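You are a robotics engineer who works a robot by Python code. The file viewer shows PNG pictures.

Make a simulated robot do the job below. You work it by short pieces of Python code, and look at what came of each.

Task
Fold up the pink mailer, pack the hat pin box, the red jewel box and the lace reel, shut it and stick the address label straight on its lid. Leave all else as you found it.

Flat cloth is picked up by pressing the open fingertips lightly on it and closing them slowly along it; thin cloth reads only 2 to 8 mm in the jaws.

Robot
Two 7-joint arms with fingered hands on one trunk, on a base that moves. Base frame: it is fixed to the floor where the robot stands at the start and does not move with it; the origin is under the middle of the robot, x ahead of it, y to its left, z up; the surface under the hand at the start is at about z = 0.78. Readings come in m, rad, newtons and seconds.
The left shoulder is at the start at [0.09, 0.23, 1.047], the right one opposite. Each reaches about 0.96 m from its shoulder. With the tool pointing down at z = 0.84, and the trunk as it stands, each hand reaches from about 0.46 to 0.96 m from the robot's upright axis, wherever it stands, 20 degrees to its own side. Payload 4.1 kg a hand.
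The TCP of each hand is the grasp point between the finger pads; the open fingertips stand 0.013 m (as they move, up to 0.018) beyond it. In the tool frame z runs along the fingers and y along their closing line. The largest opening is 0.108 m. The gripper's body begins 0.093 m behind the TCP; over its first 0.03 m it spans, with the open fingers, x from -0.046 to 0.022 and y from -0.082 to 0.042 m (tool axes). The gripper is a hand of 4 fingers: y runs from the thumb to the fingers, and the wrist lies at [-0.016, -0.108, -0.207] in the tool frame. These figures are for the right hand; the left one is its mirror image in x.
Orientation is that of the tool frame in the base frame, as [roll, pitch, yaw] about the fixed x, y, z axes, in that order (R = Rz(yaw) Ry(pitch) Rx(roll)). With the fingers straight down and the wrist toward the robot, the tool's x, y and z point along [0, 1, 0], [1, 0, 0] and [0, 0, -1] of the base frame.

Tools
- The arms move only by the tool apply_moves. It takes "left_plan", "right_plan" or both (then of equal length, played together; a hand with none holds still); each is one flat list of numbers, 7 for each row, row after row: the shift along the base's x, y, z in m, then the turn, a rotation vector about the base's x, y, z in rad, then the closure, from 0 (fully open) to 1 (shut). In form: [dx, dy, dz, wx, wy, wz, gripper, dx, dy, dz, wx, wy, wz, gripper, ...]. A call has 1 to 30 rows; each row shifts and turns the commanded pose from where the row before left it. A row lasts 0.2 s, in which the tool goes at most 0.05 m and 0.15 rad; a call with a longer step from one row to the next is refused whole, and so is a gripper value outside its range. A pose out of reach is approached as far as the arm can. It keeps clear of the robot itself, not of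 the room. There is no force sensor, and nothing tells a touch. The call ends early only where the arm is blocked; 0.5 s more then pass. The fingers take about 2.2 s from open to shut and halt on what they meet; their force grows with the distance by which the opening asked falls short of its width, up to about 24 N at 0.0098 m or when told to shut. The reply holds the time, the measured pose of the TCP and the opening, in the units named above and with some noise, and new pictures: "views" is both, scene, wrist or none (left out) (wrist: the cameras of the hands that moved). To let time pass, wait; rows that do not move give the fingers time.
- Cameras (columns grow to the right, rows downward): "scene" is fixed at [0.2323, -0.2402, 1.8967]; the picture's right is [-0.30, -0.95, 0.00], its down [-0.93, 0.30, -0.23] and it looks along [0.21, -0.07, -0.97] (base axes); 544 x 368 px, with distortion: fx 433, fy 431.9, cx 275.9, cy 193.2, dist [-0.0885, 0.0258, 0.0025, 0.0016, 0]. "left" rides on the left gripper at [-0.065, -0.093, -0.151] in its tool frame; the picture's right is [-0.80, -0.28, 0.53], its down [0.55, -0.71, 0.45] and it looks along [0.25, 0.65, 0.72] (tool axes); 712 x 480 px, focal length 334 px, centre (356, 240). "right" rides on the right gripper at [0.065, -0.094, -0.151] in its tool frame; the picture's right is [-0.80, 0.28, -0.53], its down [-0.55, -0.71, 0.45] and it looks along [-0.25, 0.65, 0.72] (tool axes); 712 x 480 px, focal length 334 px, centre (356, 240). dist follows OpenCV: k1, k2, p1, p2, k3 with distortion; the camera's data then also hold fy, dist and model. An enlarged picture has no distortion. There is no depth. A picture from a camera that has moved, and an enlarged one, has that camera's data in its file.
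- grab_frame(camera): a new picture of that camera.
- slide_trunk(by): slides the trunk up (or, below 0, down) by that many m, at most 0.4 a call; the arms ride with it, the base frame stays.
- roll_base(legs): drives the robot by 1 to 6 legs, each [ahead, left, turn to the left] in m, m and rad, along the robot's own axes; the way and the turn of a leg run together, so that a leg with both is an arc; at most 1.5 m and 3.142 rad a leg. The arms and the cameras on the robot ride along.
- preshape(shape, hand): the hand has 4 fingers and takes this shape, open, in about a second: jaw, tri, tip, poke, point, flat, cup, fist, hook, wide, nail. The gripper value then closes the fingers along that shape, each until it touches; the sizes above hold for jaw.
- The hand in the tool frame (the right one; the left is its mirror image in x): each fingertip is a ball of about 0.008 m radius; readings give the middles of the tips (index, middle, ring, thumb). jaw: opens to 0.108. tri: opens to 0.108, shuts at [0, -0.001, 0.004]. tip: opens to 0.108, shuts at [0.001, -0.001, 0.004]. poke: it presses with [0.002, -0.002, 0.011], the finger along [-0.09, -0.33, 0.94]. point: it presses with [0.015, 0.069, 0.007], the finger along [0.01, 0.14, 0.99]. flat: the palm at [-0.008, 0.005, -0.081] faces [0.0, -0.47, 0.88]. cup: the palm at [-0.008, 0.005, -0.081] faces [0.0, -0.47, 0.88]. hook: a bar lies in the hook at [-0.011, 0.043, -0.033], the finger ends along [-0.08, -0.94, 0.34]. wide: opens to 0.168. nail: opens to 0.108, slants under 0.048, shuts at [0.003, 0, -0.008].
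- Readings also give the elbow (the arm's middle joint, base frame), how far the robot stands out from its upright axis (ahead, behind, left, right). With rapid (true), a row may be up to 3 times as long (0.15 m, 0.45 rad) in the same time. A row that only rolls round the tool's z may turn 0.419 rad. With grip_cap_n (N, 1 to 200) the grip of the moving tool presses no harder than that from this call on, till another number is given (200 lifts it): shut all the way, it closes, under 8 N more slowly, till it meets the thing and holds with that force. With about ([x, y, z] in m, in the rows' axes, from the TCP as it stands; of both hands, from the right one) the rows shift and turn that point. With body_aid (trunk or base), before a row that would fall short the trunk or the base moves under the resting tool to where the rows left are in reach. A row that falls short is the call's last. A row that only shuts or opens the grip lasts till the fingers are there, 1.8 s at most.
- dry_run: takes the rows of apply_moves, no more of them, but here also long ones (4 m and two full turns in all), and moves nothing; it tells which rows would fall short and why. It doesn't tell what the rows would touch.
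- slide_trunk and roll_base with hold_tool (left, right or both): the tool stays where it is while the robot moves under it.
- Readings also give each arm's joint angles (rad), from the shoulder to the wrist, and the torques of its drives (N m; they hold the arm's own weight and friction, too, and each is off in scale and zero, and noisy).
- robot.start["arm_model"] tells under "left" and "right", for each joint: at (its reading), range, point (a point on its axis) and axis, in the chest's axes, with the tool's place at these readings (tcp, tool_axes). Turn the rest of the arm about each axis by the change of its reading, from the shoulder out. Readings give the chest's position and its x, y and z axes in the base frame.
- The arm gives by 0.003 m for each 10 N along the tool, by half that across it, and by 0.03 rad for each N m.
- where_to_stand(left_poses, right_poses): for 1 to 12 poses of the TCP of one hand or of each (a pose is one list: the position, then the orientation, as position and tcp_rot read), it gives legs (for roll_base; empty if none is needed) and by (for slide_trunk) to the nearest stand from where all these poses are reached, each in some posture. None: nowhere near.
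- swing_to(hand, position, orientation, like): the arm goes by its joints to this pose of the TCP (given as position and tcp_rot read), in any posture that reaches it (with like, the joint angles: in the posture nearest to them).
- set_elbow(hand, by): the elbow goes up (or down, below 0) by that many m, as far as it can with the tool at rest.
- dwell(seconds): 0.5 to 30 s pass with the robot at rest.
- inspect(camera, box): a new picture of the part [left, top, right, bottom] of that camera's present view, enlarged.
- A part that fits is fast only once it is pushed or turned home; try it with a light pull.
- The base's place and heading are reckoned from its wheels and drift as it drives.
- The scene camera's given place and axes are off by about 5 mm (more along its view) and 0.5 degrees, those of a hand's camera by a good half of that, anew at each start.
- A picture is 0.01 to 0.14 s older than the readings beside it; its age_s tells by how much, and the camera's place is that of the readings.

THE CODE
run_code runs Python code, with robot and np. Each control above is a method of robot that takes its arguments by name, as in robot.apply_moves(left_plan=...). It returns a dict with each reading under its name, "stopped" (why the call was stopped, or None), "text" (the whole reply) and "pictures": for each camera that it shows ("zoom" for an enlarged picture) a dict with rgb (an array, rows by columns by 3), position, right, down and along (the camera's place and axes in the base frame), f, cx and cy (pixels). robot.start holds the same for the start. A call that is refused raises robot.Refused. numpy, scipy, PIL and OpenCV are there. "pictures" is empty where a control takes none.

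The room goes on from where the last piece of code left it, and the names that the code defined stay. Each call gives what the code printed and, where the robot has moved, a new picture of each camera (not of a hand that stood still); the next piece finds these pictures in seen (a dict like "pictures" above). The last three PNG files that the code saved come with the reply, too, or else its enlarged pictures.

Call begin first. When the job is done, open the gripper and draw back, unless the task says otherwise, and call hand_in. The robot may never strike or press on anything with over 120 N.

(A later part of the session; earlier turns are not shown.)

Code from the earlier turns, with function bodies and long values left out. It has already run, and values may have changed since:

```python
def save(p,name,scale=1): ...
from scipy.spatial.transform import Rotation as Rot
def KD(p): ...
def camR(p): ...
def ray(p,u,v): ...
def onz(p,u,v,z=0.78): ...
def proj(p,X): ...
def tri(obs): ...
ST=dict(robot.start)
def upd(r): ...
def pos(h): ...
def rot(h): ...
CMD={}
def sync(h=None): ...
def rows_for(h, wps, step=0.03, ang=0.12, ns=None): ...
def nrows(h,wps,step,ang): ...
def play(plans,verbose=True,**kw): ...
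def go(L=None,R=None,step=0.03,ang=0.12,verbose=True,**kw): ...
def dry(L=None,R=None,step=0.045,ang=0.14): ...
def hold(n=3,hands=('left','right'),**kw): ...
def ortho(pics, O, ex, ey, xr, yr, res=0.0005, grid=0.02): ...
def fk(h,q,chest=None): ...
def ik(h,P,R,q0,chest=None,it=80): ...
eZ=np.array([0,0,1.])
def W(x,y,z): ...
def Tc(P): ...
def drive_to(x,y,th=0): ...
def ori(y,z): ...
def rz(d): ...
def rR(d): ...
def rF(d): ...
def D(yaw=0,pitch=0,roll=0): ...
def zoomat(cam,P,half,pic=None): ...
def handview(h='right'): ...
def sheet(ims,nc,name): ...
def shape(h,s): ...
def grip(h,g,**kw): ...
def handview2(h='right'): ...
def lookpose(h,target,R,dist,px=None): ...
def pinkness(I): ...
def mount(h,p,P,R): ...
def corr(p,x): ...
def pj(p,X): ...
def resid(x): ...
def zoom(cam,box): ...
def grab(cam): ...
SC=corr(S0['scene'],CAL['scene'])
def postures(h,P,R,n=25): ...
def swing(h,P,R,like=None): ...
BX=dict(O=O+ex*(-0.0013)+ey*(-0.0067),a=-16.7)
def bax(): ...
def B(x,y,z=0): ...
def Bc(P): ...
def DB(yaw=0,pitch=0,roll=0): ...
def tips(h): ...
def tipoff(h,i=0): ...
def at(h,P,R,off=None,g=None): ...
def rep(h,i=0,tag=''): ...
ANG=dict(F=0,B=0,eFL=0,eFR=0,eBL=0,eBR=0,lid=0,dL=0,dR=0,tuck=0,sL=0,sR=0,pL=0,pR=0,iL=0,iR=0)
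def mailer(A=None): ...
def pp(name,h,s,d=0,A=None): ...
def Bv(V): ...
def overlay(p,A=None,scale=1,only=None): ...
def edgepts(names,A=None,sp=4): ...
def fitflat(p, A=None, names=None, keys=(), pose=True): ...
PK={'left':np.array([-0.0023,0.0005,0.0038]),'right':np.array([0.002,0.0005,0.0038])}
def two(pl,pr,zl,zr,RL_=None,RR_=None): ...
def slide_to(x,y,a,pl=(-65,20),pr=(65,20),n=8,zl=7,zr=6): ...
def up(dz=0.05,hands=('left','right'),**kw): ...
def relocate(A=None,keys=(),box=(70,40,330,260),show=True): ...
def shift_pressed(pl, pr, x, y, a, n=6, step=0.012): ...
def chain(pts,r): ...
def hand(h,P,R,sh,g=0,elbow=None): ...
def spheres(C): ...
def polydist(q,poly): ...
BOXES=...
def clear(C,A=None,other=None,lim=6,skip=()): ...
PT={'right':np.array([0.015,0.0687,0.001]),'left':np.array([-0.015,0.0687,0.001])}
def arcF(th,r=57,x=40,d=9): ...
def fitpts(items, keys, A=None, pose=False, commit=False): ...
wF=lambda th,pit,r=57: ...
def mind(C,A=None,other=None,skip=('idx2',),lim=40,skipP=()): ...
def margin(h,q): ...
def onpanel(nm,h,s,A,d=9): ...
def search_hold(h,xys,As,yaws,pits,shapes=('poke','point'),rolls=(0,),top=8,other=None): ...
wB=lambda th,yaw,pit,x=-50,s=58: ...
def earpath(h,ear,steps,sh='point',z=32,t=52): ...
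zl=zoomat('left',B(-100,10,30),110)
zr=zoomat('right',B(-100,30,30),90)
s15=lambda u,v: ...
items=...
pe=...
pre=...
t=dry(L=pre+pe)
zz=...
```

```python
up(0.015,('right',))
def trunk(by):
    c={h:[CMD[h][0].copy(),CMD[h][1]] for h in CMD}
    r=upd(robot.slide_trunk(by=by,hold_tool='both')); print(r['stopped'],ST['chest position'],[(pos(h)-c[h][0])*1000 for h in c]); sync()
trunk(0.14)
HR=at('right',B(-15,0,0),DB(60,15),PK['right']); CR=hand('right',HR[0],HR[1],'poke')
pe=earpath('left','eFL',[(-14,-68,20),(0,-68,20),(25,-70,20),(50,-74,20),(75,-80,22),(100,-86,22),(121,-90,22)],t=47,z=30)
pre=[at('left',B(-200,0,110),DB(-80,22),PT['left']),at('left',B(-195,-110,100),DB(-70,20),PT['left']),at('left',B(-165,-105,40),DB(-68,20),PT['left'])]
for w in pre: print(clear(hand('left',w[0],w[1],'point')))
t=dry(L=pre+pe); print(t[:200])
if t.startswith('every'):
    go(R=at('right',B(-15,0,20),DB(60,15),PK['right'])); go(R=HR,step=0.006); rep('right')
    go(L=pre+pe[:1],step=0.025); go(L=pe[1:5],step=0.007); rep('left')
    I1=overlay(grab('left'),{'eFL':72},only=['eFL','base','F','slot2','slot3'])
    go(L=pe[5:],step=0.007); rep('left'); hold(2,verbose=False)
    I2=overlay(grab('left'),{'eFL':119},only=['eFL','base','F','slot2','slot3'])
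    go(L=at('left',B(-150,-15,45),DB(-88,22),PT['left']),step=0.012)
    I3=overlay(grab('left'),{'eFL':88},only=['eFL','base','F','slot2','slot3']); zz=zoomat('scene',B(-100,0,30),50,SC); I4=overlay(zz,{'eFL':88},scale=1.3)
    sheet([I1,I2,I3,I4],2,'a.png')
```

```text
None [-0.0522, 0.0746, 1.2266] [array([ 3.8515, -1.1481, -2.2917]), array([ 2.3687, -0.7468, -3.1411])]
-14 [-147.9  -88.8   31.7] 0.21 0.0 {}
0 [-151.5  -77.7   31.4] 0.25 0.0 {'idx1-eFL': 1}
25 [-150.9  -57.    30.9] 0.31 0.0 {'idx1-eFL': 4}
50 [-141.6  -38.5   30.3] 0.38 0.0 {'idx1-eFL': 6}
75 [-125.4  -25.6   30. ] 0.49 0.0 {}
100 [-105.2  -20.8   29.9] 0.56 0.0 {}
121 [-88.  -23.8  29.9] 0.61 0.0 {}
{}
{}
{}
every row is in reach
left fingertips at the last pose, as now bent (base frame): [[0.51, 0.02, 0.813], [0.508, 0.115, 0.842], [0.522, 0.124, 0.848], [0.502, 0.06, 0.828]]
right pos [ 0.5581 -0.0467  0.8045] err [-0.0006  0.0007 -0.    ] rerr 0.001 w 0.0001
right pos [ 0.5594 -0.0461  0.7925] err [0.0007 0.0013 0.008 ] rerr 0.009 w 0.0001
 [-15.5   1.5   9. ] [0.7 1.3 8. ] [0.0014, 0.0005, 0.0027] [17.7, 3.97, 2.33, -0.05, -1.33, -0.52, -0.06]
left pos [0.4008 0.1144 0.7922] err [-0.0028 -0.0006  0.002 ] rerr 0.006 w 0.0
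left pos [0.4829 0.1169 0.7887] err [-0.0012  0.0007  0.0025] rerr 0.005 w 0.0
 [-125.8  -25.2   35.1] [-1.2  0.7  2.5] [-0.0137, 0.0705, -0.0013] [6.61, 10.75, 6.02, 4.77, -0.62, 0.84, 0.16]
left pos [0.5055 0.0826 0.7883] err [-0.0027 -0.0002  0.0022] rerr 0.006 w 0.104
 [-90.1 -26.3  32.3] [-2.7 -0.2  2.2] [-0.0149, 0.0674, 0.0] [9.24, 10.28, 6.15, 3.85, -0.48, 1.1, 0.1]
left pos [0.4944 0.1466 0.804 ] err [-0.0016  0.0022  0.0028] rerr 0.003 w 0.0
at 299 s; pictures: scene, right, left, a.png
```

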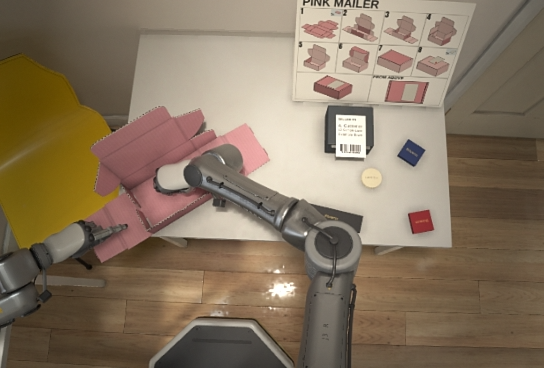

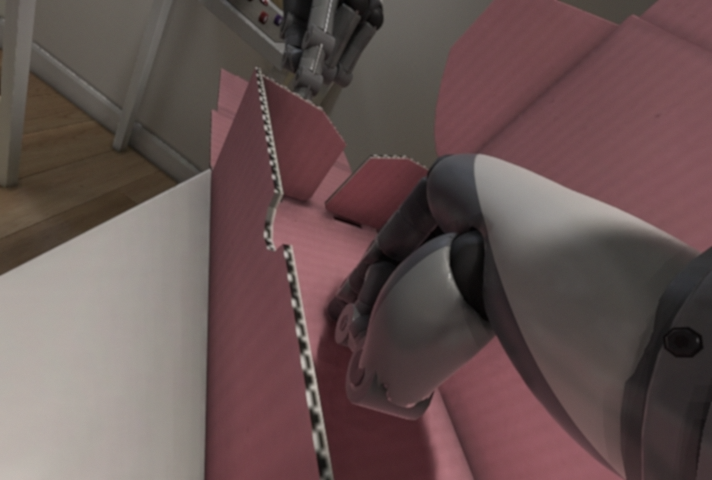

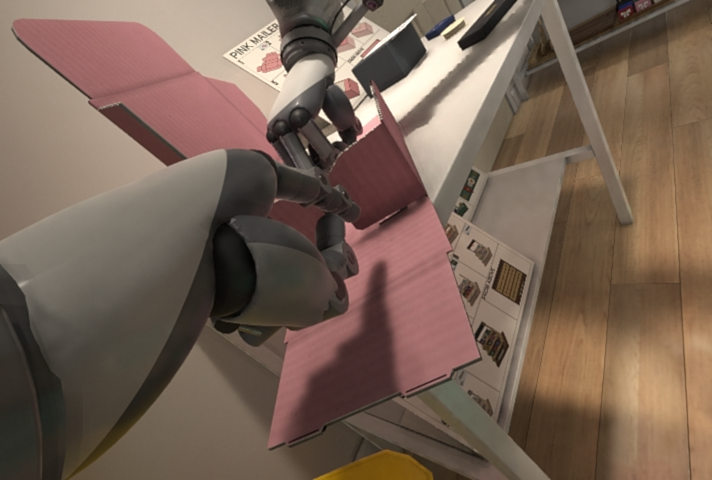

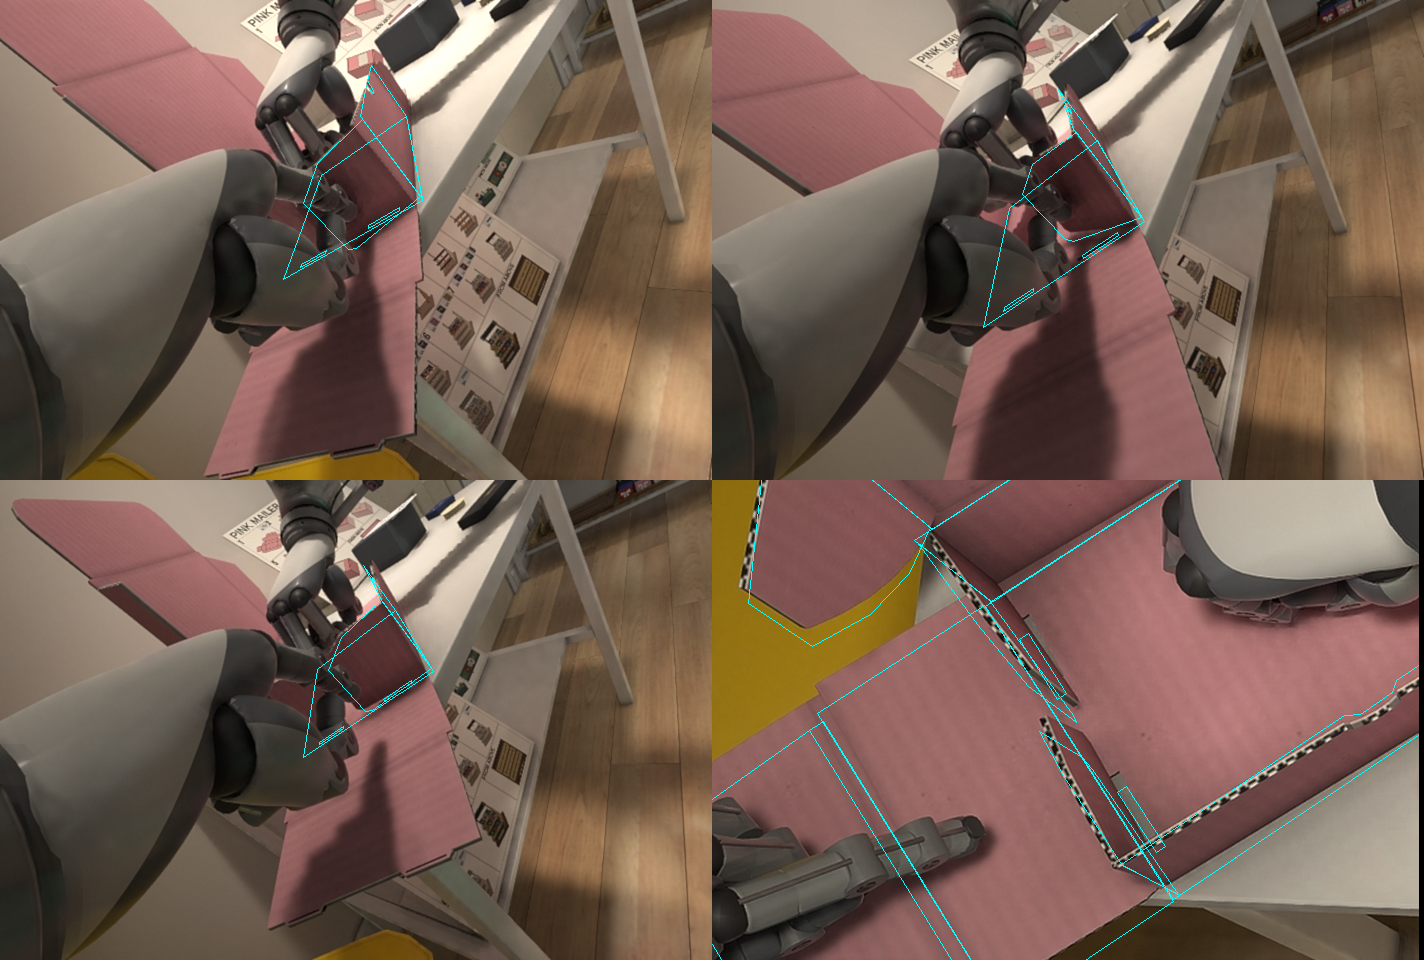

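```python
ANG['eFL']=88
s13=lambda u,v:np.array([(u-712+0.5)/1.3-0.5,(v-480+0.5)/1.3-0.5])
items=[(zz,'base',(-101.5,69.5-22),s13(1113,775)),(zz,'base',(-101.5,69.5+50.5),s13(1024,618)),(zz,'sL',(70,74),s13(816,683)),(zz,'F',(-11,72),s13(1343,724)),(zz,'F',(-104.5,72),s13(1117,866)),(zz,'eFL',(54,65),s13(1044,718)),(zz,'eBL',(6,65),s13(1076,706)),(zz,'B',(-104.5,72),s13(930,530)),(zz,'dL',(105,64),s13(742,587))]
fitpts(items,['B','eBL','eFL','dL','F'],pose=True,commit=True); print(Tc(BX['O']),BX['a'])
def panelgap(n1,n2,A):
    Q=edgepts(n1,A,2); o,a,u,n,poly=mailer(A)[n2]; w=Q-o; d1=np.hypot(polydist(np.c_[w@a,w@u],poly),w@n).min()
    return round(float(d1),1)
for phi in (30,90,110,118):
    print(phi,[panelgap(['iL','pL','sL'],'dL',{'sL':s,'pL':phi/2,'iL':phi/2}) for s in range(20,95,5)])
print(Bc(W(-0.288,0.427,0.781)),Bc(W(-0.288,0.6,0.781)),Bc(W(-0.2,0.427,0.781)))
overlay(zoom('scene',(50,90,310,280)),scale=1.5).save('a.png')
```

```text
{'B': 86.1, 'eBL': 94.2, 'eFL': 90.6, 'dL': 41.4, 'F': 87.7} pose [ 1.1  1.6 -3. ] res [ 2.  0.  2. -0.  1.  1.  2.  2. -2. -1. -0. -1.  1.  2. -5. -5. -1.  2.]
[-0.1346  0.5496  0.781 ] 34.14713427614071
30 [73.1, 71.4, 68.3, 61.5, 49.4, 37.3, 25.5, 13.5, 1.1, 0.1, 0.7, 0.2, 0.0, 0.2, 0.6]
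90 [23.3, 13.7, 4.2, 0.5, 0.2, 0.1, 0.5, 0.1, 0.5, 0.4, 0.1, 0.6, 0.3, 0.1, 2.0]
110 [11.8, 6.3, 0.5, 0.3, 0.3, 0.7, 1.0, 2.3, 3.2, 3.9, 4.1, 3.8, 2.9, 1.6, 2.5]
118 [11.7, 5.6, 0.2, 1.7, 3.4, 5.0, 6.3, 7.2, 7.7, 7.8, 7.2, 6.1, 4.4, 2.0, 2.7]
[-195.8  -15.4    0. ] [-98.7 127.8   0. ] [-122.9  -64.8    0. ]
at 299 s; pictures: a.png
```

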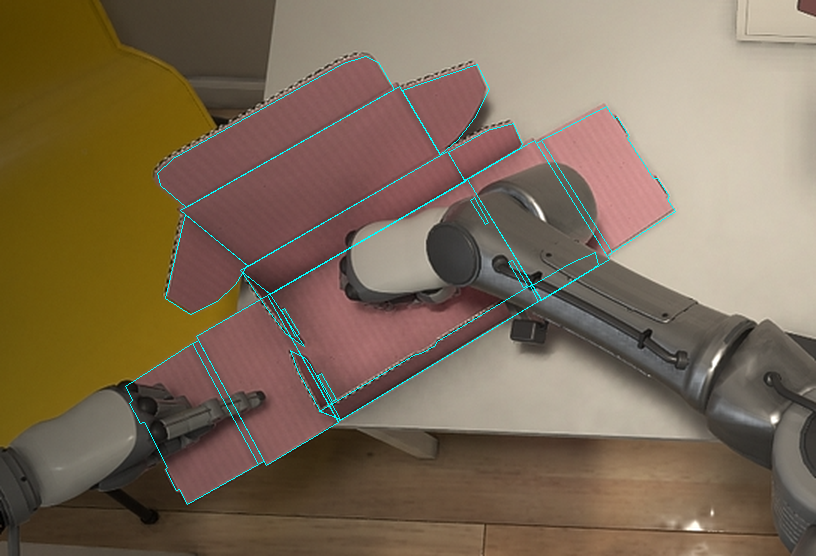

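```python
go(L=at('left',B(-230,-20,130),DB(-70,20),PT['left']),step=0.03,verbose=False)
shape('left','jaw'); grip('left',0.54); print(ST['left_fingertips'],ST['left_grip_width'])
oI=tipoff('left',0); oT=tipoff('left',3)
Fp=Bv(pp('lid',-95,118,-11))[0]; print(Bc(Fp))
CR=hand('right',pos('right'),rot('right'),'poke')
pf=[]; q=ST['left_joint angles']
for yaw in (-15,-30,-45,-60,-72,-84):
    w=at('left',Fp,DB(yaw,22,0),oI); pf.append(w); T=Bc(w[0]+w[1].apply(oT))
    o,a,u,n,_=mailer({'dL':0})['dL']; d=T-o; r_=np.hypot(d@u,d@n); beta=np.degrees(np.arctan2(d@n,d@u)-np.arcsin(9/r_))
    q,e,_=ik('left',w[0],w[1],q,it=50)
    print(yaw,T,'u',round(d@a),'t',round(r_),'beta',round(beta),round(margin('left',q),2),round(float(e),3),clear(hand('left',w[0],w[1],'jaw',0.54),{'dL':min(beta,41)},CR))
w=(pf[0][0]+eZ*0.05+bax()[0]*-0.015,pf[0][1],None)
for dz,dx in ((0.02,0),(0.05,-0.01),(0.08,-0.03),(0.08,-0.08)):
    print(clear(hand('left',pf[0][0]+eZ*dz+bax()[0]*dx,pf[0][1],'jaw',0.54),None,CR))
```

```text
[[-0.0082, 0.0332, 0.0048], [0.0098, 0.0319, 0.004], [0.028, 0.0327, -0.0001], [0.003, -0.0327, 0.0037]] 0.0488
[-95.   94.6 189.8]
-15 [-121.7   38.1  166.1] u 90 t 50 beta 50 0.39 0.0 {'idx2-lid': -1, 'idx1-lid': -5, 'idx2-dL': -1, 'idx1-dL': -2, 'idx1-tuck': -5, 'idx2-tuck': 1, 'idx0-tuck': -5}
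-30 [-135.5   46.9  166.1] u 91 t 52 beta 32 0.33 0.0 {'idx2-lid': -1, 'idx1-lid': -4, 'idx2-dL': -1, 'thumb2-dL': 1, 'idx1-dL': -2, 'idx1-tuck': -3, 'idx2-tuck': 2, 'idx0-tuck': -3}
-45 [-146.4   59.   166.1] u 92 t 54 beta 15 0.3 0.0 {'idx2-lid': -1, 'idx1-lid': -4, 'idx2-dL': -1, 'thumb2-dL': 1, 'idx1-dL': -2, 'idx1-tuck': -2, 'idx2-tuck': 2, 'idx0-tuck': -1}
-60 [-153.9   73.6  166.1] u 93 t 57 beta -1 0.35 0.0 {'idx2-lid': -1, 'idx1-lid': -3, 'idx2-dL': 0, 'thumb2-dL': 1, 'idx1-dL': -1, 'idx1-tuck': 0, 'idx2-tuck': 2, 'idx0-tuck': 1}
-72 [-157.    86.3  166.1] u 94 t 60 beta -13 0.41 0.0 {'idx2-lid': 0, 'idx1-lid': -2, 'idx2-dL': 0, 'thumb2-dL': 1, 'idx1-dL': -1, 'idx1-tuck': 0, 'idx2-tuck': 3, 'idx0-tuck': 3}
-84 [-157.3   99.3  166.1] u 95 t 63 beta -24 0.51 0.0 {'idx2-lid': 0, 'idx1-lid': -1, 'idx2-dL': 0, 'thumb2-dL': 1, 'idx1-dL': -1, 'idx1-tuck': 1, 'idx2-tuck': 3, 'idx0-tuck': 4}
{'idx2-lid': -1, 'idx1-lid': 5, 'idx2-dL': 5, 'idx1-tuck': -6, 'idx2-tuck': -2, 'idx0-tuck': -4}
{'idx2-tuck': 5, 'idx1-tuck': 4}
{}
{}
at 303 s; pictures: scene, left
```

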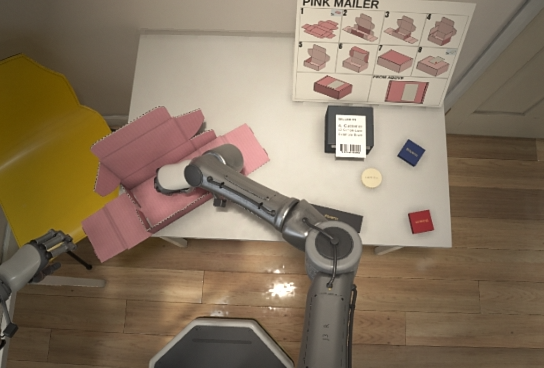

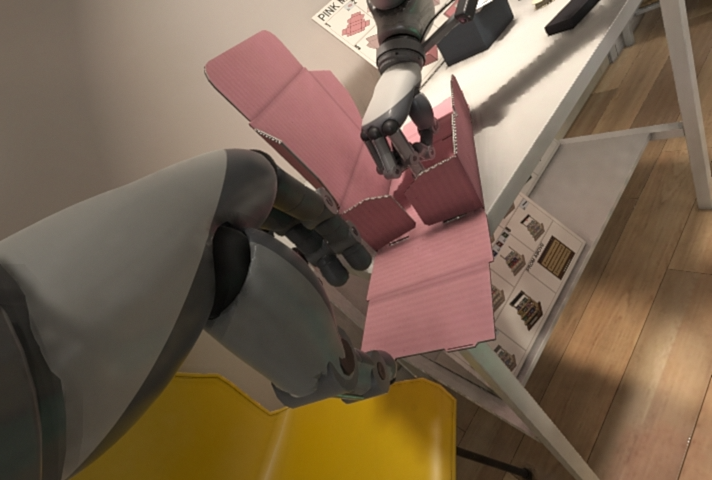

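```python
def forkpose(yaw,x,back=13,u=116):
    return at('left',Bv(pp('lid',x,u,-back))[0],DB(yaw,22,-12),oI)
def forkinfo(w):
    T=Bc(w[0]+w[1].apply(oT)); o,a,u,n,_=mailer({'dL':0})['dL']; d=T-o; r_=np.hypot(d@u,d@n); beta=np.degrees(np.arctan2(d@n,d@u)-np.arcsin(9/r_))
    print(T,'u',round(d@a),'t',round(r_),'beta',round(beta),clear(hand('left',w[0],w[1],'jaw',0.54),{'dL':min(beta,41)},CR,lim=3))
pf=[forkpose(y,x,b) for y,x,b in ((-5,-97,15),(-20,-96,13),(-35,-94,12),(-50,-92,11),(-65,-89,10),(-78,-87,10),(-88,-86,10))]
for w in pf: forkinfo(w)
pre=[at('left',B(-200,30,270),DB(-30,22,-12),oI),(pf[0][0]+eZ*0.07-bax()[0]*0.02,pf[0][1],None),(pf[0][0]+eZ*0.035-bax()[0]*0.005,pf[0][1],None)]
for w in pre: print(clear(hand('left',w[0],w[1],'jaw',0.54),None,CR,lim=3))
t=dry(L=pre+pf); print(t[:200])
if t.startswith('every'):
    go(L=pre[:2],step=0.03); I1=overlay(grab('left'),only=['dL','lid','tuck']); go(L=pre[2:]+pf[:1],step=0.01)
    I2=overlay(grab('left'),only=['dL','lid','tuck']); sheet([I1,I2],2,'a.png')
```

```text
[-113.4   39.   161.7] u 86 t 45 beta 57 {'idx1-lid': 0, 'idx1-dL': 2, 'idx1-tuck': 3}
[-127.2   43.3  161.8] u 86 t 49 beta 41 {'idx2-lid': 2, 'idx1-lid': -1, 'idx2-dL': 2, 'thumb2-dL': 0, 'idx1-dL': 1, 'thumb1-dL': 2, 'idx1-tuck': 2}
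[-137.9   52.2  161.9] u 87 t 50 beta 25 {'idx2-lid': 1, 'idx1-lid': -1, 'idx2-dL': 1, 'thumb2-dL': 0, 'idx1-dL': 0, 'thumb1-dL': 3, 'idx1-tuck': 2}
[-145.6   64.1  162. ] u 88 t 52 beta 9 {'idx2-lid': 1, 'idx1-lid': -1, 'idx2-dL': 1, 'thumb2-dL': 0, 'idx1-dL': 0, 'idx1-tuck': 1}
[-148.7   78.   162. ] u 89 t 52 beta -6 {'idx2-lid': 0, 'idx1-lid': 0, 'idx2-dL': 2, 'thumb2-dL': 0, 'idx1-dL': 1, 'idx1-tuck': 0, 'idx0-tuck': 3}
[-148.6   91.8  162. ] u 90 t 53 beta -21 {'idx2-lid': 0, 'idx1-lid': 0, 'thumb2-dL': 0, 'idx1-dL': 3, 'idx1-tuck': 1}
[-147.   102.5  162. ] u 91 t 54 beta -32 {'idx2-lid': 1, 'idx1-lid': 1, 'thumb2-dL': 0, 'idx1-tuck': 2}
{}
{}
{}
left hand would fall short: row 4 (row 4: joint 4 at its end (1 is at the shoulder); short by 0.017 m and 0.07 rad; another posture of the arm reaches the last pose; with body_aid the robot looks for
at 303 s; pictures: scene
```

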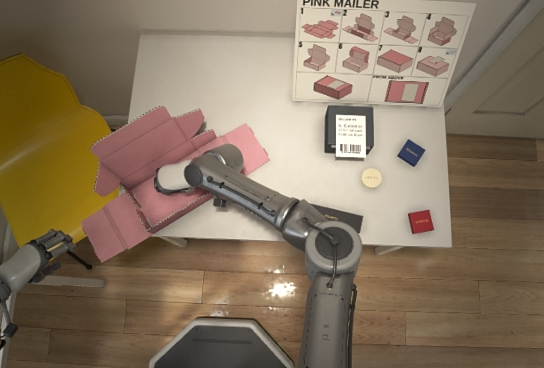

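```python
pre=[at('left',B(-225,60,225),DB(-65,22,-6),oI),at('left',B(-150,115,262),DB(-40,22,-12),oI),(pf[0][0]+eZ*0.07-bax()[0]*0.02,pf[0][1],None),(pf[0][0]+eZ*0.035-bax()[0]*0.005,pf[0][1],None)]
def checkpath(h,wps,sh,g=0,A=None,other=None,lim=3,n=4,skip=()):
    p,R=CMD[h]; out={}
    for i,w in enumerate(wps):
        P=p if w[0] is None else w[0]; Q=R if w[1] is None else w[1]; rv=(Q*R.inv()).as_rotvec()
        for t in np.linspace(0,1,n+1)[1:]:
            for k,v in clear(hand(h,p+(P-p)*t,Rot.from_rotvec(rv*t)*R,sh,g),A,other,lim,skip).items(): out[(i,k)]=min(v,out.get((i,k),99))
        p,R=P,Q
    print('clearance:',out); return out
checkpath('left',pre,'jaw',0.54,None,CR)
t=dry(L=pre+pf); print(t[:200])
if t.startswith('every'):
    go(L=pre[:3],step=0.03); I1=overlay(grab('left'),only=['dL','lid','tuck']); go(L=pre[3:]+pf[:1],step=0.01)
    I2=overlay(grab('left'),only=['dL','lid','tuck']); sheet([I1,I2],2,'a.png')
```

```text
clearance: {}
every row is in reach
left fingertips at the last pose, as now bent (base frame): [[0.63, 0.046, 0.971], [0.647, 0.051, 0.968], [0.665, 0.055, 0.968], [0.624, 0.108, 0.946]]
left pos [0.5935 0.0798 1.0322] err [-0.003  -0.0001  0.0034] rerr 0.003 w 0.049
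left pos [0.5996 0.0607 0.9601] err [-0.0018  0.0002  0.0013] rerr 0.003 w 0.049
at 308 s; pictures: scene, left, a.png
```

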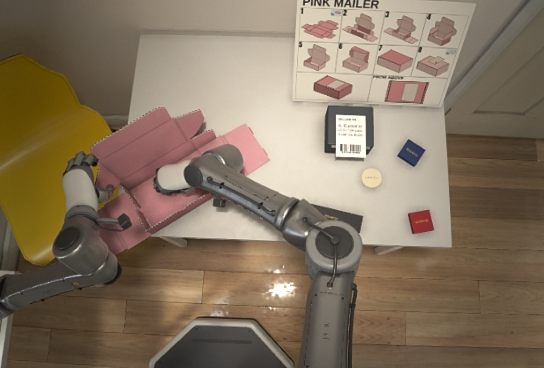

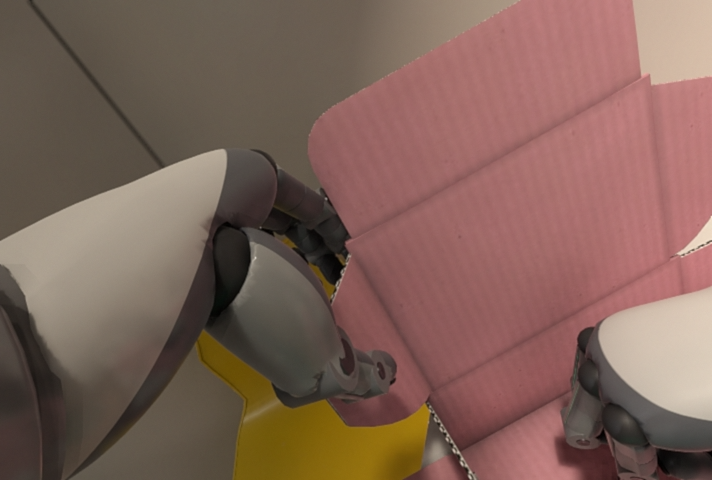

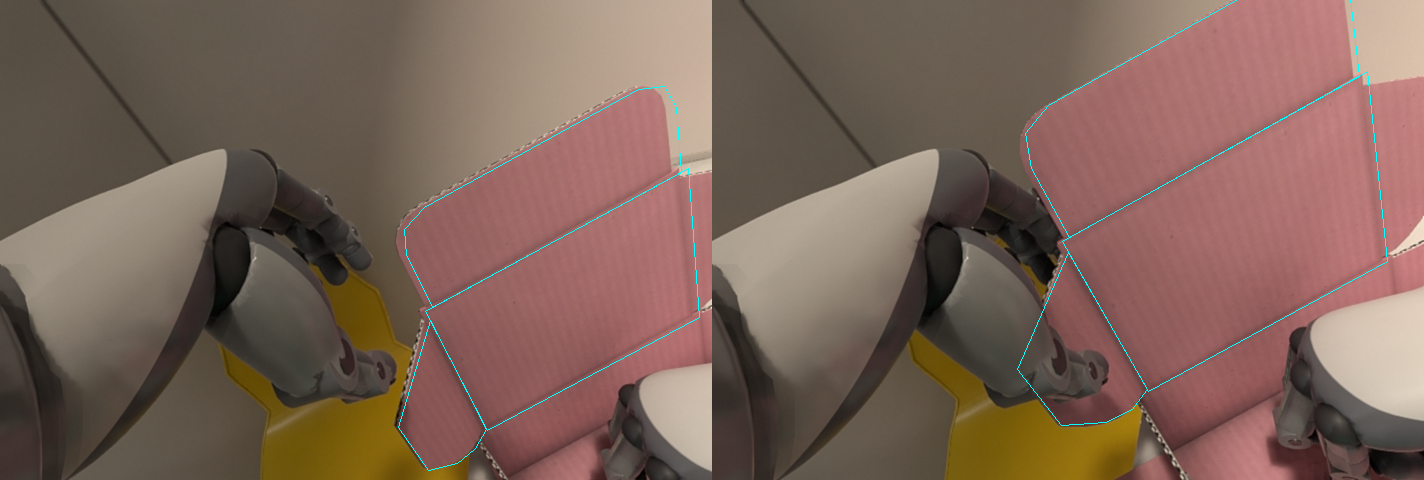

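```python
go(L=pf[1:],step=0.008,ang=0.08); rep('left'); hold(2,verbose=False)
I1=overlay(grab('left'),{'dL':-25},only=['dL','lid','tuck'])
go(L=pf[-2:1:-1],step=0.008,ang=0.1)
I2=overlay(grab('left'),{'dL':8},only=['dL','lid','tuck'])
go(L=(CMD['left'][0]+eZ*0.05-bax()[0]*0.06,None),step=0.015)
I3=overlay(grab('left'),{'dL':8},only=['dL','lid','tuck']); I4=overlay(zoom('scene',(50,90,310,280)),{'dL':8},scale=1.3)
sheet([I1,I2,I3,I4],2,'a.png')
```

```text
left pos [0.6301 0.0793 0.9605] err [-0.0019  0.0014  0.0013] rerr 0.003 w 0.0488
 [-89.7  92.3 189.3] [-1.9  1.4  1.3] [-0.008, 0.0315, 0.0039] [15.37, 4.75, 6.12, -1.57, 0.16, 0.68, -0.01]
left pos [0.6037 0.074  0.9613] err [-0.0018  0.0012  0.0022] rerr 0.007 w 0.05
left pos [0.5879 0.1309 1.0097] err [-0.003  -0.0001  0.0006] rerr 0.008 w 0.05
at 319 s; pictures: scene, left, a.png
```

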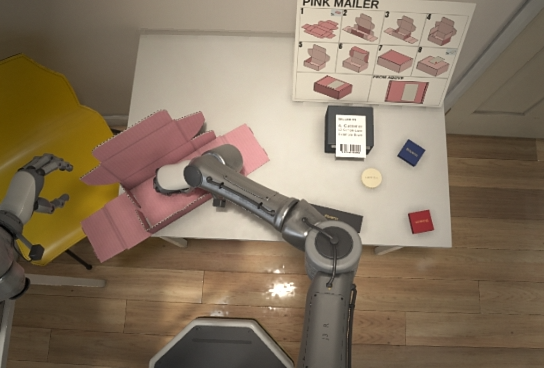

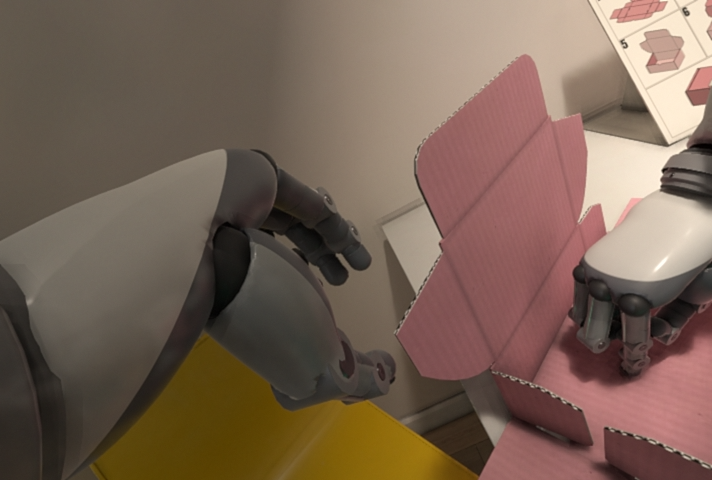

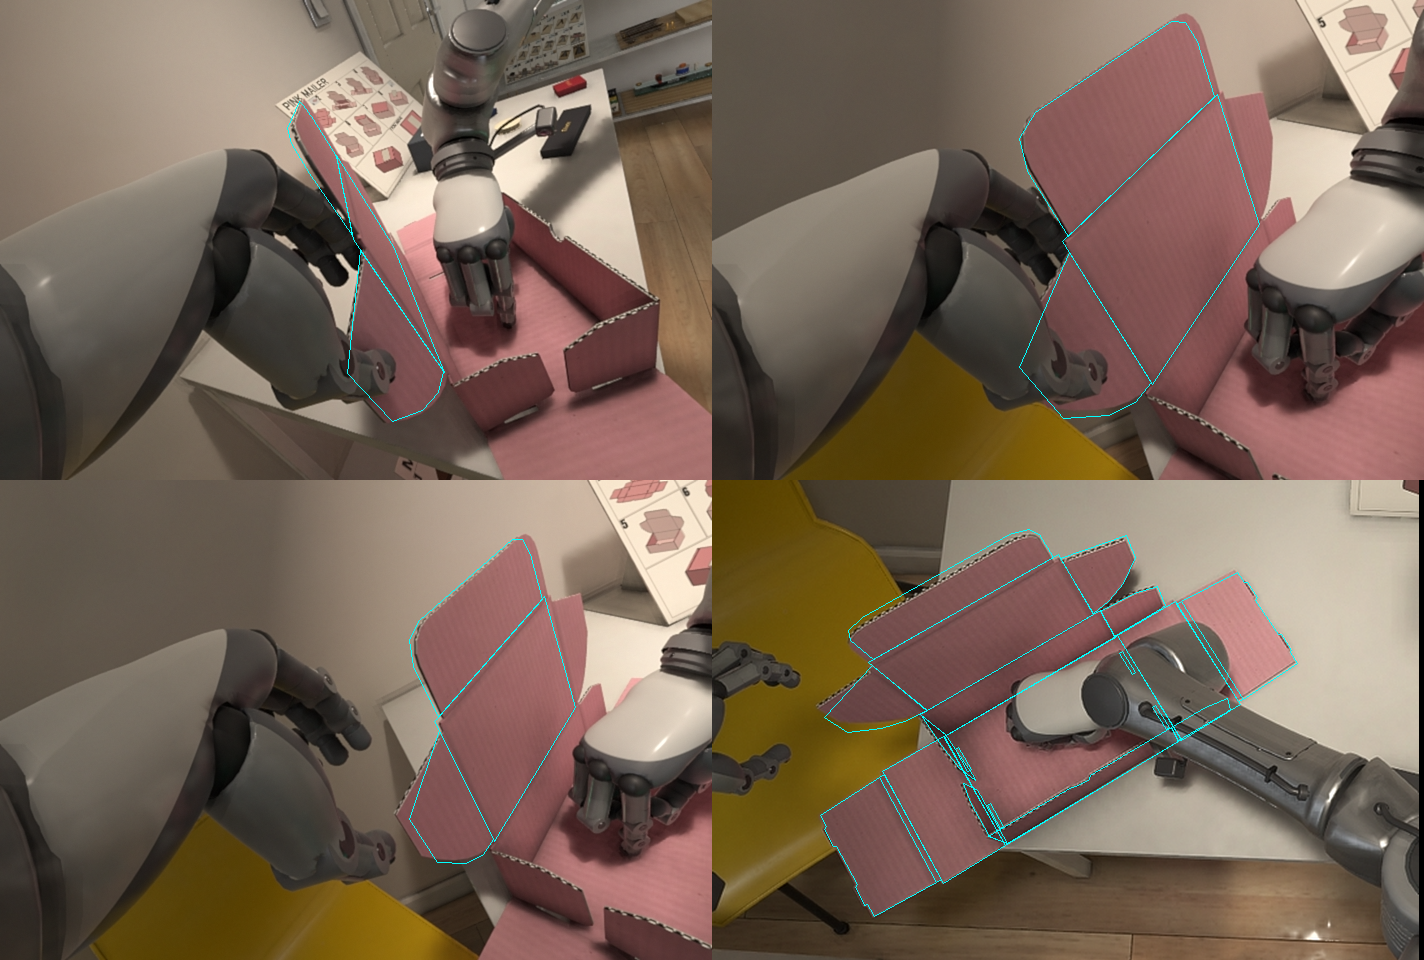

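```python
ANG.update(dL=0,B=87)
BOXES['side']=([-1.1,-0.8,0],[-0.56,0.34,0.80])
go(L=at('left',B(-260,-20,180),DB(-65,25),oI),step=0.03,verbose=False); shape('left','point')
up(0.015,('right',))
HR=at('right',B(45,-10,0),DB(70,25),PK['right']); CR=hand('right',HR[0],HR[1],'poke'); print(clear(CR,skip=('idx2','idx1')))
go(R=at('right',B(45,-10,24),DB(70,25),PK['right'])); go(R=HR,step=0.006); rep('right')
ps=[]; q=ST['left_joint angles']
for th,yaw,pit,y in ((-16,-50,50,-55),(0,-50,50,-55),(20,-52,48,-54),(40,-58,42,-48),(60,-66,35,-42),(78,-74,30,-36),(93,-80,26,-34)):
    w=at('left',onpanel('sL',y,59,{'sL':th}),DB(yaw,pit),PT['left']); ps.append(w); q,e,_=ik('left',w[0],w[1],q,it=50)
    print(th,round(margin('left',q),2),round(float(e),3),clear(hand('left',w[0],w[1],'point'),{'sL':max(th,0)},CR))
pre=[at('left',B(-230,-110,90),DB(-60,40),PT['left']),at('left',B(-200,-105,20),DB(-52,50),PT['left']),at('left',B(-190,-95,-24),DB(-50,50),PT['left'])]
checkpath('left',pre+ps[:1],'point',0,None,CR)
print(dry(L=pre+ps)[:200])
```

```text
{}
right pos [ 0.5657 -0.1085  0.8098] err [0.0001 0.0013 0.0016] rerr 0.005 w 0.0001
right pos [ 0.5647 -0.1114  0.7916] err [-0.0009 -0.0016  0.0074] rerr 0.005 w 0.0001
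 [ 47.7 -13.2   7.1] [-0.9 -1.6  7.4] [0.0033, -0.0014, 0.0032] [20.83, 3.69, 2.99, 1.81, -1.45, 0.54, -0.05]
-16 0.51 0.0 {'idx2-table': 5, 'ring0-iL': 1}
0 0.56 0.0 {'idx2-sL': -2, 'idx1-sL': -6, 'idx1-pL': -6, 'idx2-pL': 1, 'idx0-pL': 4, 'ring1-iL': 6, 'idx0-iL': 1, 'ring0-iL': -5, 'mid0-iL': 3, 'idx2-iL': 6, 'idx1-iL': -5}
20 0.66 0.0 {'idx2-sL': 0, 'idx1-sL': -1, 'idx2-pL': 3, 'idx1-pL': -1, 'idx1-iL': -1, 'ring0-iL': 6, 'idx0-iL': 2}
40 0.58 0.0 {'idx2-sL': 0, 'idx1-sL': 2, 'idx2-pL': 5, 'idx1-pL': 3, 'idx1-iL': 4}
60 0.51 0.0 {'idx2-sL': 0, 'idx1-sL': 4, 'idx1-pL': 6}
78 0.51 0.0 {'idx2-sL': 0}
93 0.52 0.0 {'idx2-eFL': 0, 'idx2-sL': 0}
clearance: {(3, 'ring0-iL'): 1}
every row is in reach
left fingertips at the last pose, as now bent (base frame): [[0.498, 0.042, 0.844], [0.483, 0.138, 0.863], [0.496, 0.151, 0.87], [0.485, 0.082, 0.855]]
at 325 s; pictures: scene, right, left
```

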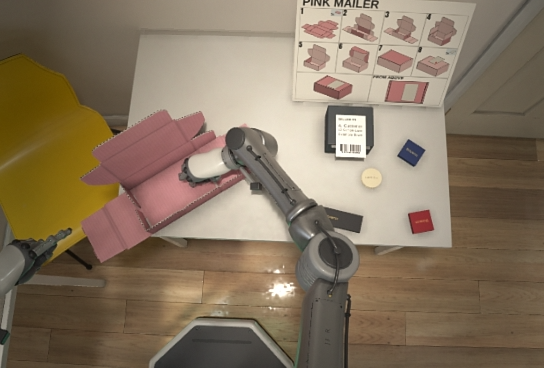

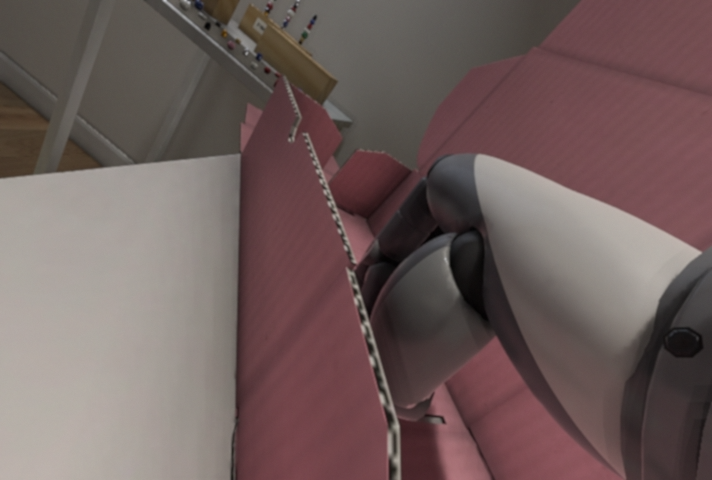

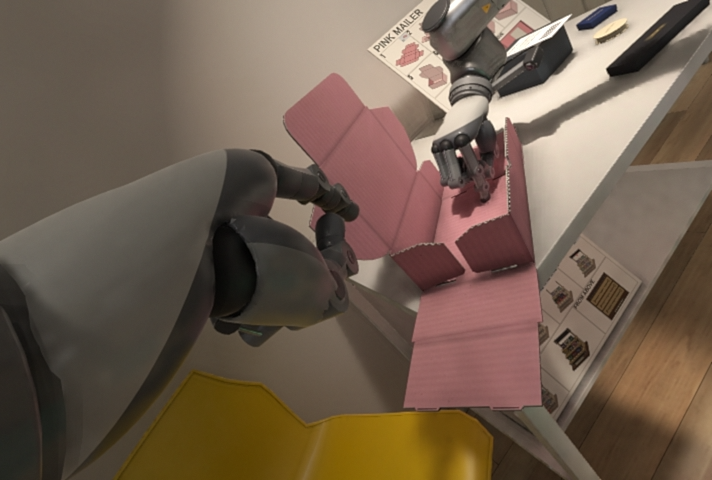

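```python
ps=[at('left',onpanel('sL',y,59,{'sL':th}),DB(yaw,pit),PT['left']) for th,yaw,pit,y in ((-16,-36,50,-56),(0,-36,50,-56),(20,-44,48,-54),(40,-56,42,-48),(60,-66,35,-42),(78,-74,30,-36),(93,-80,26,-34))]
pre=[at('left',B(-220,-110,90),DB(-55,40),PT['left']),at('left',B(-185,-105,20),DB(-38,50),PT['left']),at('left',B(-180,-95,-24),DB(-36,50),PT['left'])]
checkpath('left',pre+ps[:1],'point',0,None,CR)
t=dry(L=pre+ps); print(t[:200])
if t.startswith('every'):
    go(L=pre,step=0.025); go(L=ps[:1],step=0.01); go(L=ps[1:5],step=0.008); rep('left')
    I1=overlay(grab('left'),{'sL':58},only=['sL','iL','base','F'])
    go(L=ps[5:],step=0.006); rep('left')
    I2=overlay(grab('left'),{'sL':90},only=['sL','iL','base','F']); I3=overlay(zoomat('scene',B(-100,0,50),50,SC),{'sL':90},scale=1.3); I4=overlay(grab('right'),{'sL':90},only=['sL','iL','F'])
    sheet([I1,I2,I3,I4],2,'a.png')
```

```text
clearance: {}
every row is in reach
left fingertips at the last pose, as now bent (base frame): [[0.499, 0.042, 0.845], [0.484, 0.137, 0.863], [0.497, 0.151, 0.871], [0.486, 0.082, 0.855]]
left pos [0.3883 0.1212 0.7069] err [-0.002   0.0007  0.0019] rerr 0.012 w 0.1036
left pos [0.4314 0.1131 0.7067] err [-0.0012  0.0008  0.0014] rerr 0.012 w 0.1036
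left pos [0.4622 0.1247 0.7917] err [-0.0009  0.0021  0.0015] rerr 0.004 w 0.1036
 [-148.   -43.3   49. ] [-0.9  2.1  1.5] [-0.0154, 0.0675, 0.0002] [5.47, 10.83, 5.54, 5.2, 0.8, -1.69, 0.22]
left pos [0.4875 0.1074 0.8153] err [-0.0026  0.0043  0.0029] rerr 0.006 w 0.1036
 [-122.9  -36.3   61.7] [-2.6  4.3  2.9] [-0.0147, 0.0637, 0.0006] [11.51, 9.78, 7.17, 2.45, 1.21, -2.18, 0.14]
at 336 s; pictures: scene, left, a.png
```

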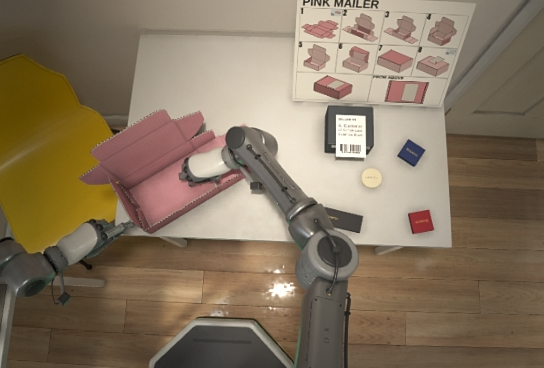

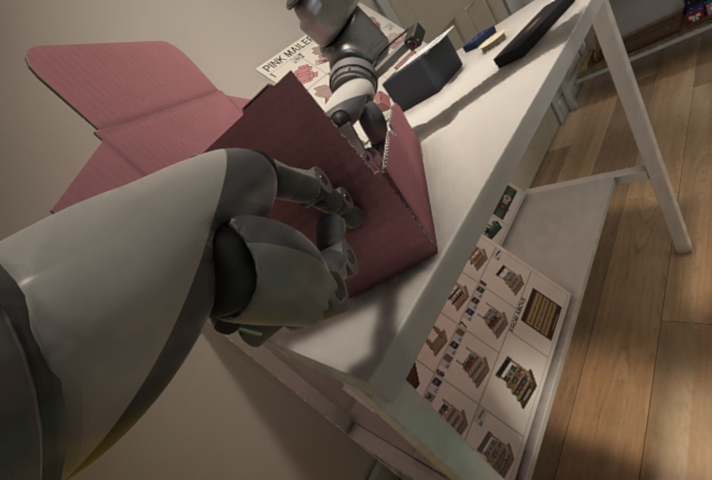

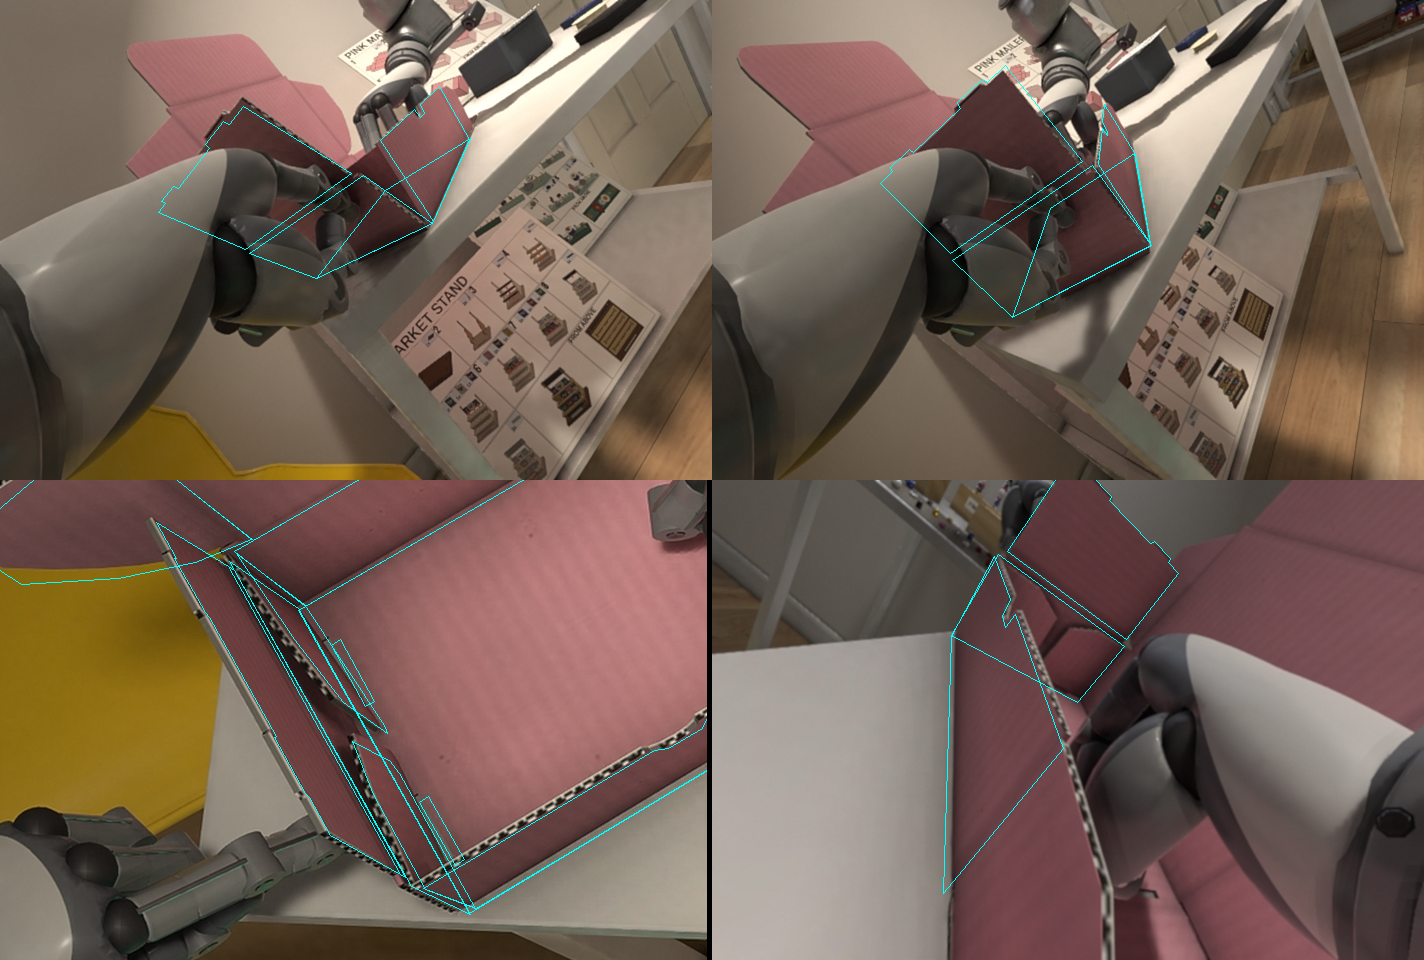

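```python
go(L=[ps[5],ps[4],ps[3],at('left',B(-250,-50,70),DB(-70,42),PT['left'])],step=0.012,verbose=False); shape('left','jaw')
pL=grab('left'); overlay(pL,{'sL':57},only=['sL','iL','base','F']).save('a.png')
def jawpose(h,Fp,Tp,y0=-10):
    # Fp,Tp: (|x|,z) in box mm of finger and thumb tip centres; side by hand
    sx=-1 if h=='left' else 1
    d=np.array([Tp[0]-Fp[0],Fp[1]-Tp[1]]); L=np.linalg.norm(d); pit=np.degrees(np.arctan2(d[1],d[0])); g=float(np.clip((61.5-L/2)/54,0,1))
    R=DB(90*sx,pit); mid=B(sx*(Fp[0]+Tp[0])/2,y0,(Fp[1]+Tp[1])/2)
    return (mid-R.apply([0,0,0.003]),R,g),pit
def rollstate(sn,w,phi): return {'s'+sn:w,'p'+sn:phi/2,'i'+sn:phi/2}
def rollF(sn,w,phi,r,d=9):
    q=pp('i'+sn,0,r,-d,rollstate(sn,w,phi)); return (abs(q[0]),q[2])
def rollplan(h,other):
    sn='L' if h=='left' else 'R'; out=[]; q=ST[h+'_joint angles']
    for w,phi,r,T in ((50,0,42,None),(62,10,42,None),(76,25,42,None),(88,42,42,(132,52)),(90,62,42,(119,53)),(90,85,42,(117,53)),(90,108,41,(116.5,53)),(90,130,39,(116.5,52)),(90,148,37,(116.5,48)),(90,162,36,(116.5,44)),(90,172,36,(116.5,41)),(90,180,36,(116.5,39))):
        F=rollF(sn,w,phi,r)
        if T is None: T=(F[0]+78*np.cos(np.radians(52)),F[1]-78*np.sin(np.radians(52)))
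        wp,pit=jawpose(h,F,T); out.append(wp); q,e,_=ik(h,wp[0],wp[1],q,it=40)
        print(w,phi,np.round(F),np.round(T),'pit',round(pit),'g',round(wp[2],2),round(margin(h,q),2),round(float(e),3),clear(hand(h,wp[0],wp[1],'jaw',wp[2]),rollstate(sn,w,phi),other,lim=4,skip=('idx2','mid2','ring2','thumb2')))
    return out
rp=rollplan('left',CR)
```

```text
50 0 [193.  89.] [241.  27.] pit 52 g 0.42 0.02 0.081 {'ring1-iL': -4, 'mid1-iL': -5, 'idx1-iL': 0}
62 10 [166. 109.] [214.  48.] pit 52 g 0.42 0.02 0.078 {'ring1-iL': 2, 'mid1-iL': 0, 'idx1-iL': 3}
76 25 [126. 122.] [174.  60.] pit 52 g 0.42 0.02 0.076 {}
88 42 [ 88. 119.] [132  52] pit 57 g 0.4 0.02 0.076 {}
90 62 [ 72. 108.] [119  53] pit 49 g 0.47 0.02 0.075 {}
90 85 [62. 92.] [117  53] pit 36 g 0.52 0.02 0.078 {}
90 108 [61. 75.] [116.  53.] pit 21 g 0.59 0.02 0.092 {}
90 130 [66. 60.] [116.  52.] pit 9 g 0.67 0.02 0.138 {}
90 148 [74. 50.] [116.  48.] pit 3 g 0.75 0.02 0.173 {'thumb1-sL': 4}
90 162 [82. 45.] [116.  44.] pit 1 g 0.82 0.02 0.184 {'thumb1-sL': 4}
90 172 [88. 41.] [116.  41.] pit 0 g 0.87 0.02 0.186 {}
90 180 [92. 39.] [116.  39.] pit 0 g 0.92 0.02 0.182 {}
at 341 s; pictures: scene, left, a.png
```

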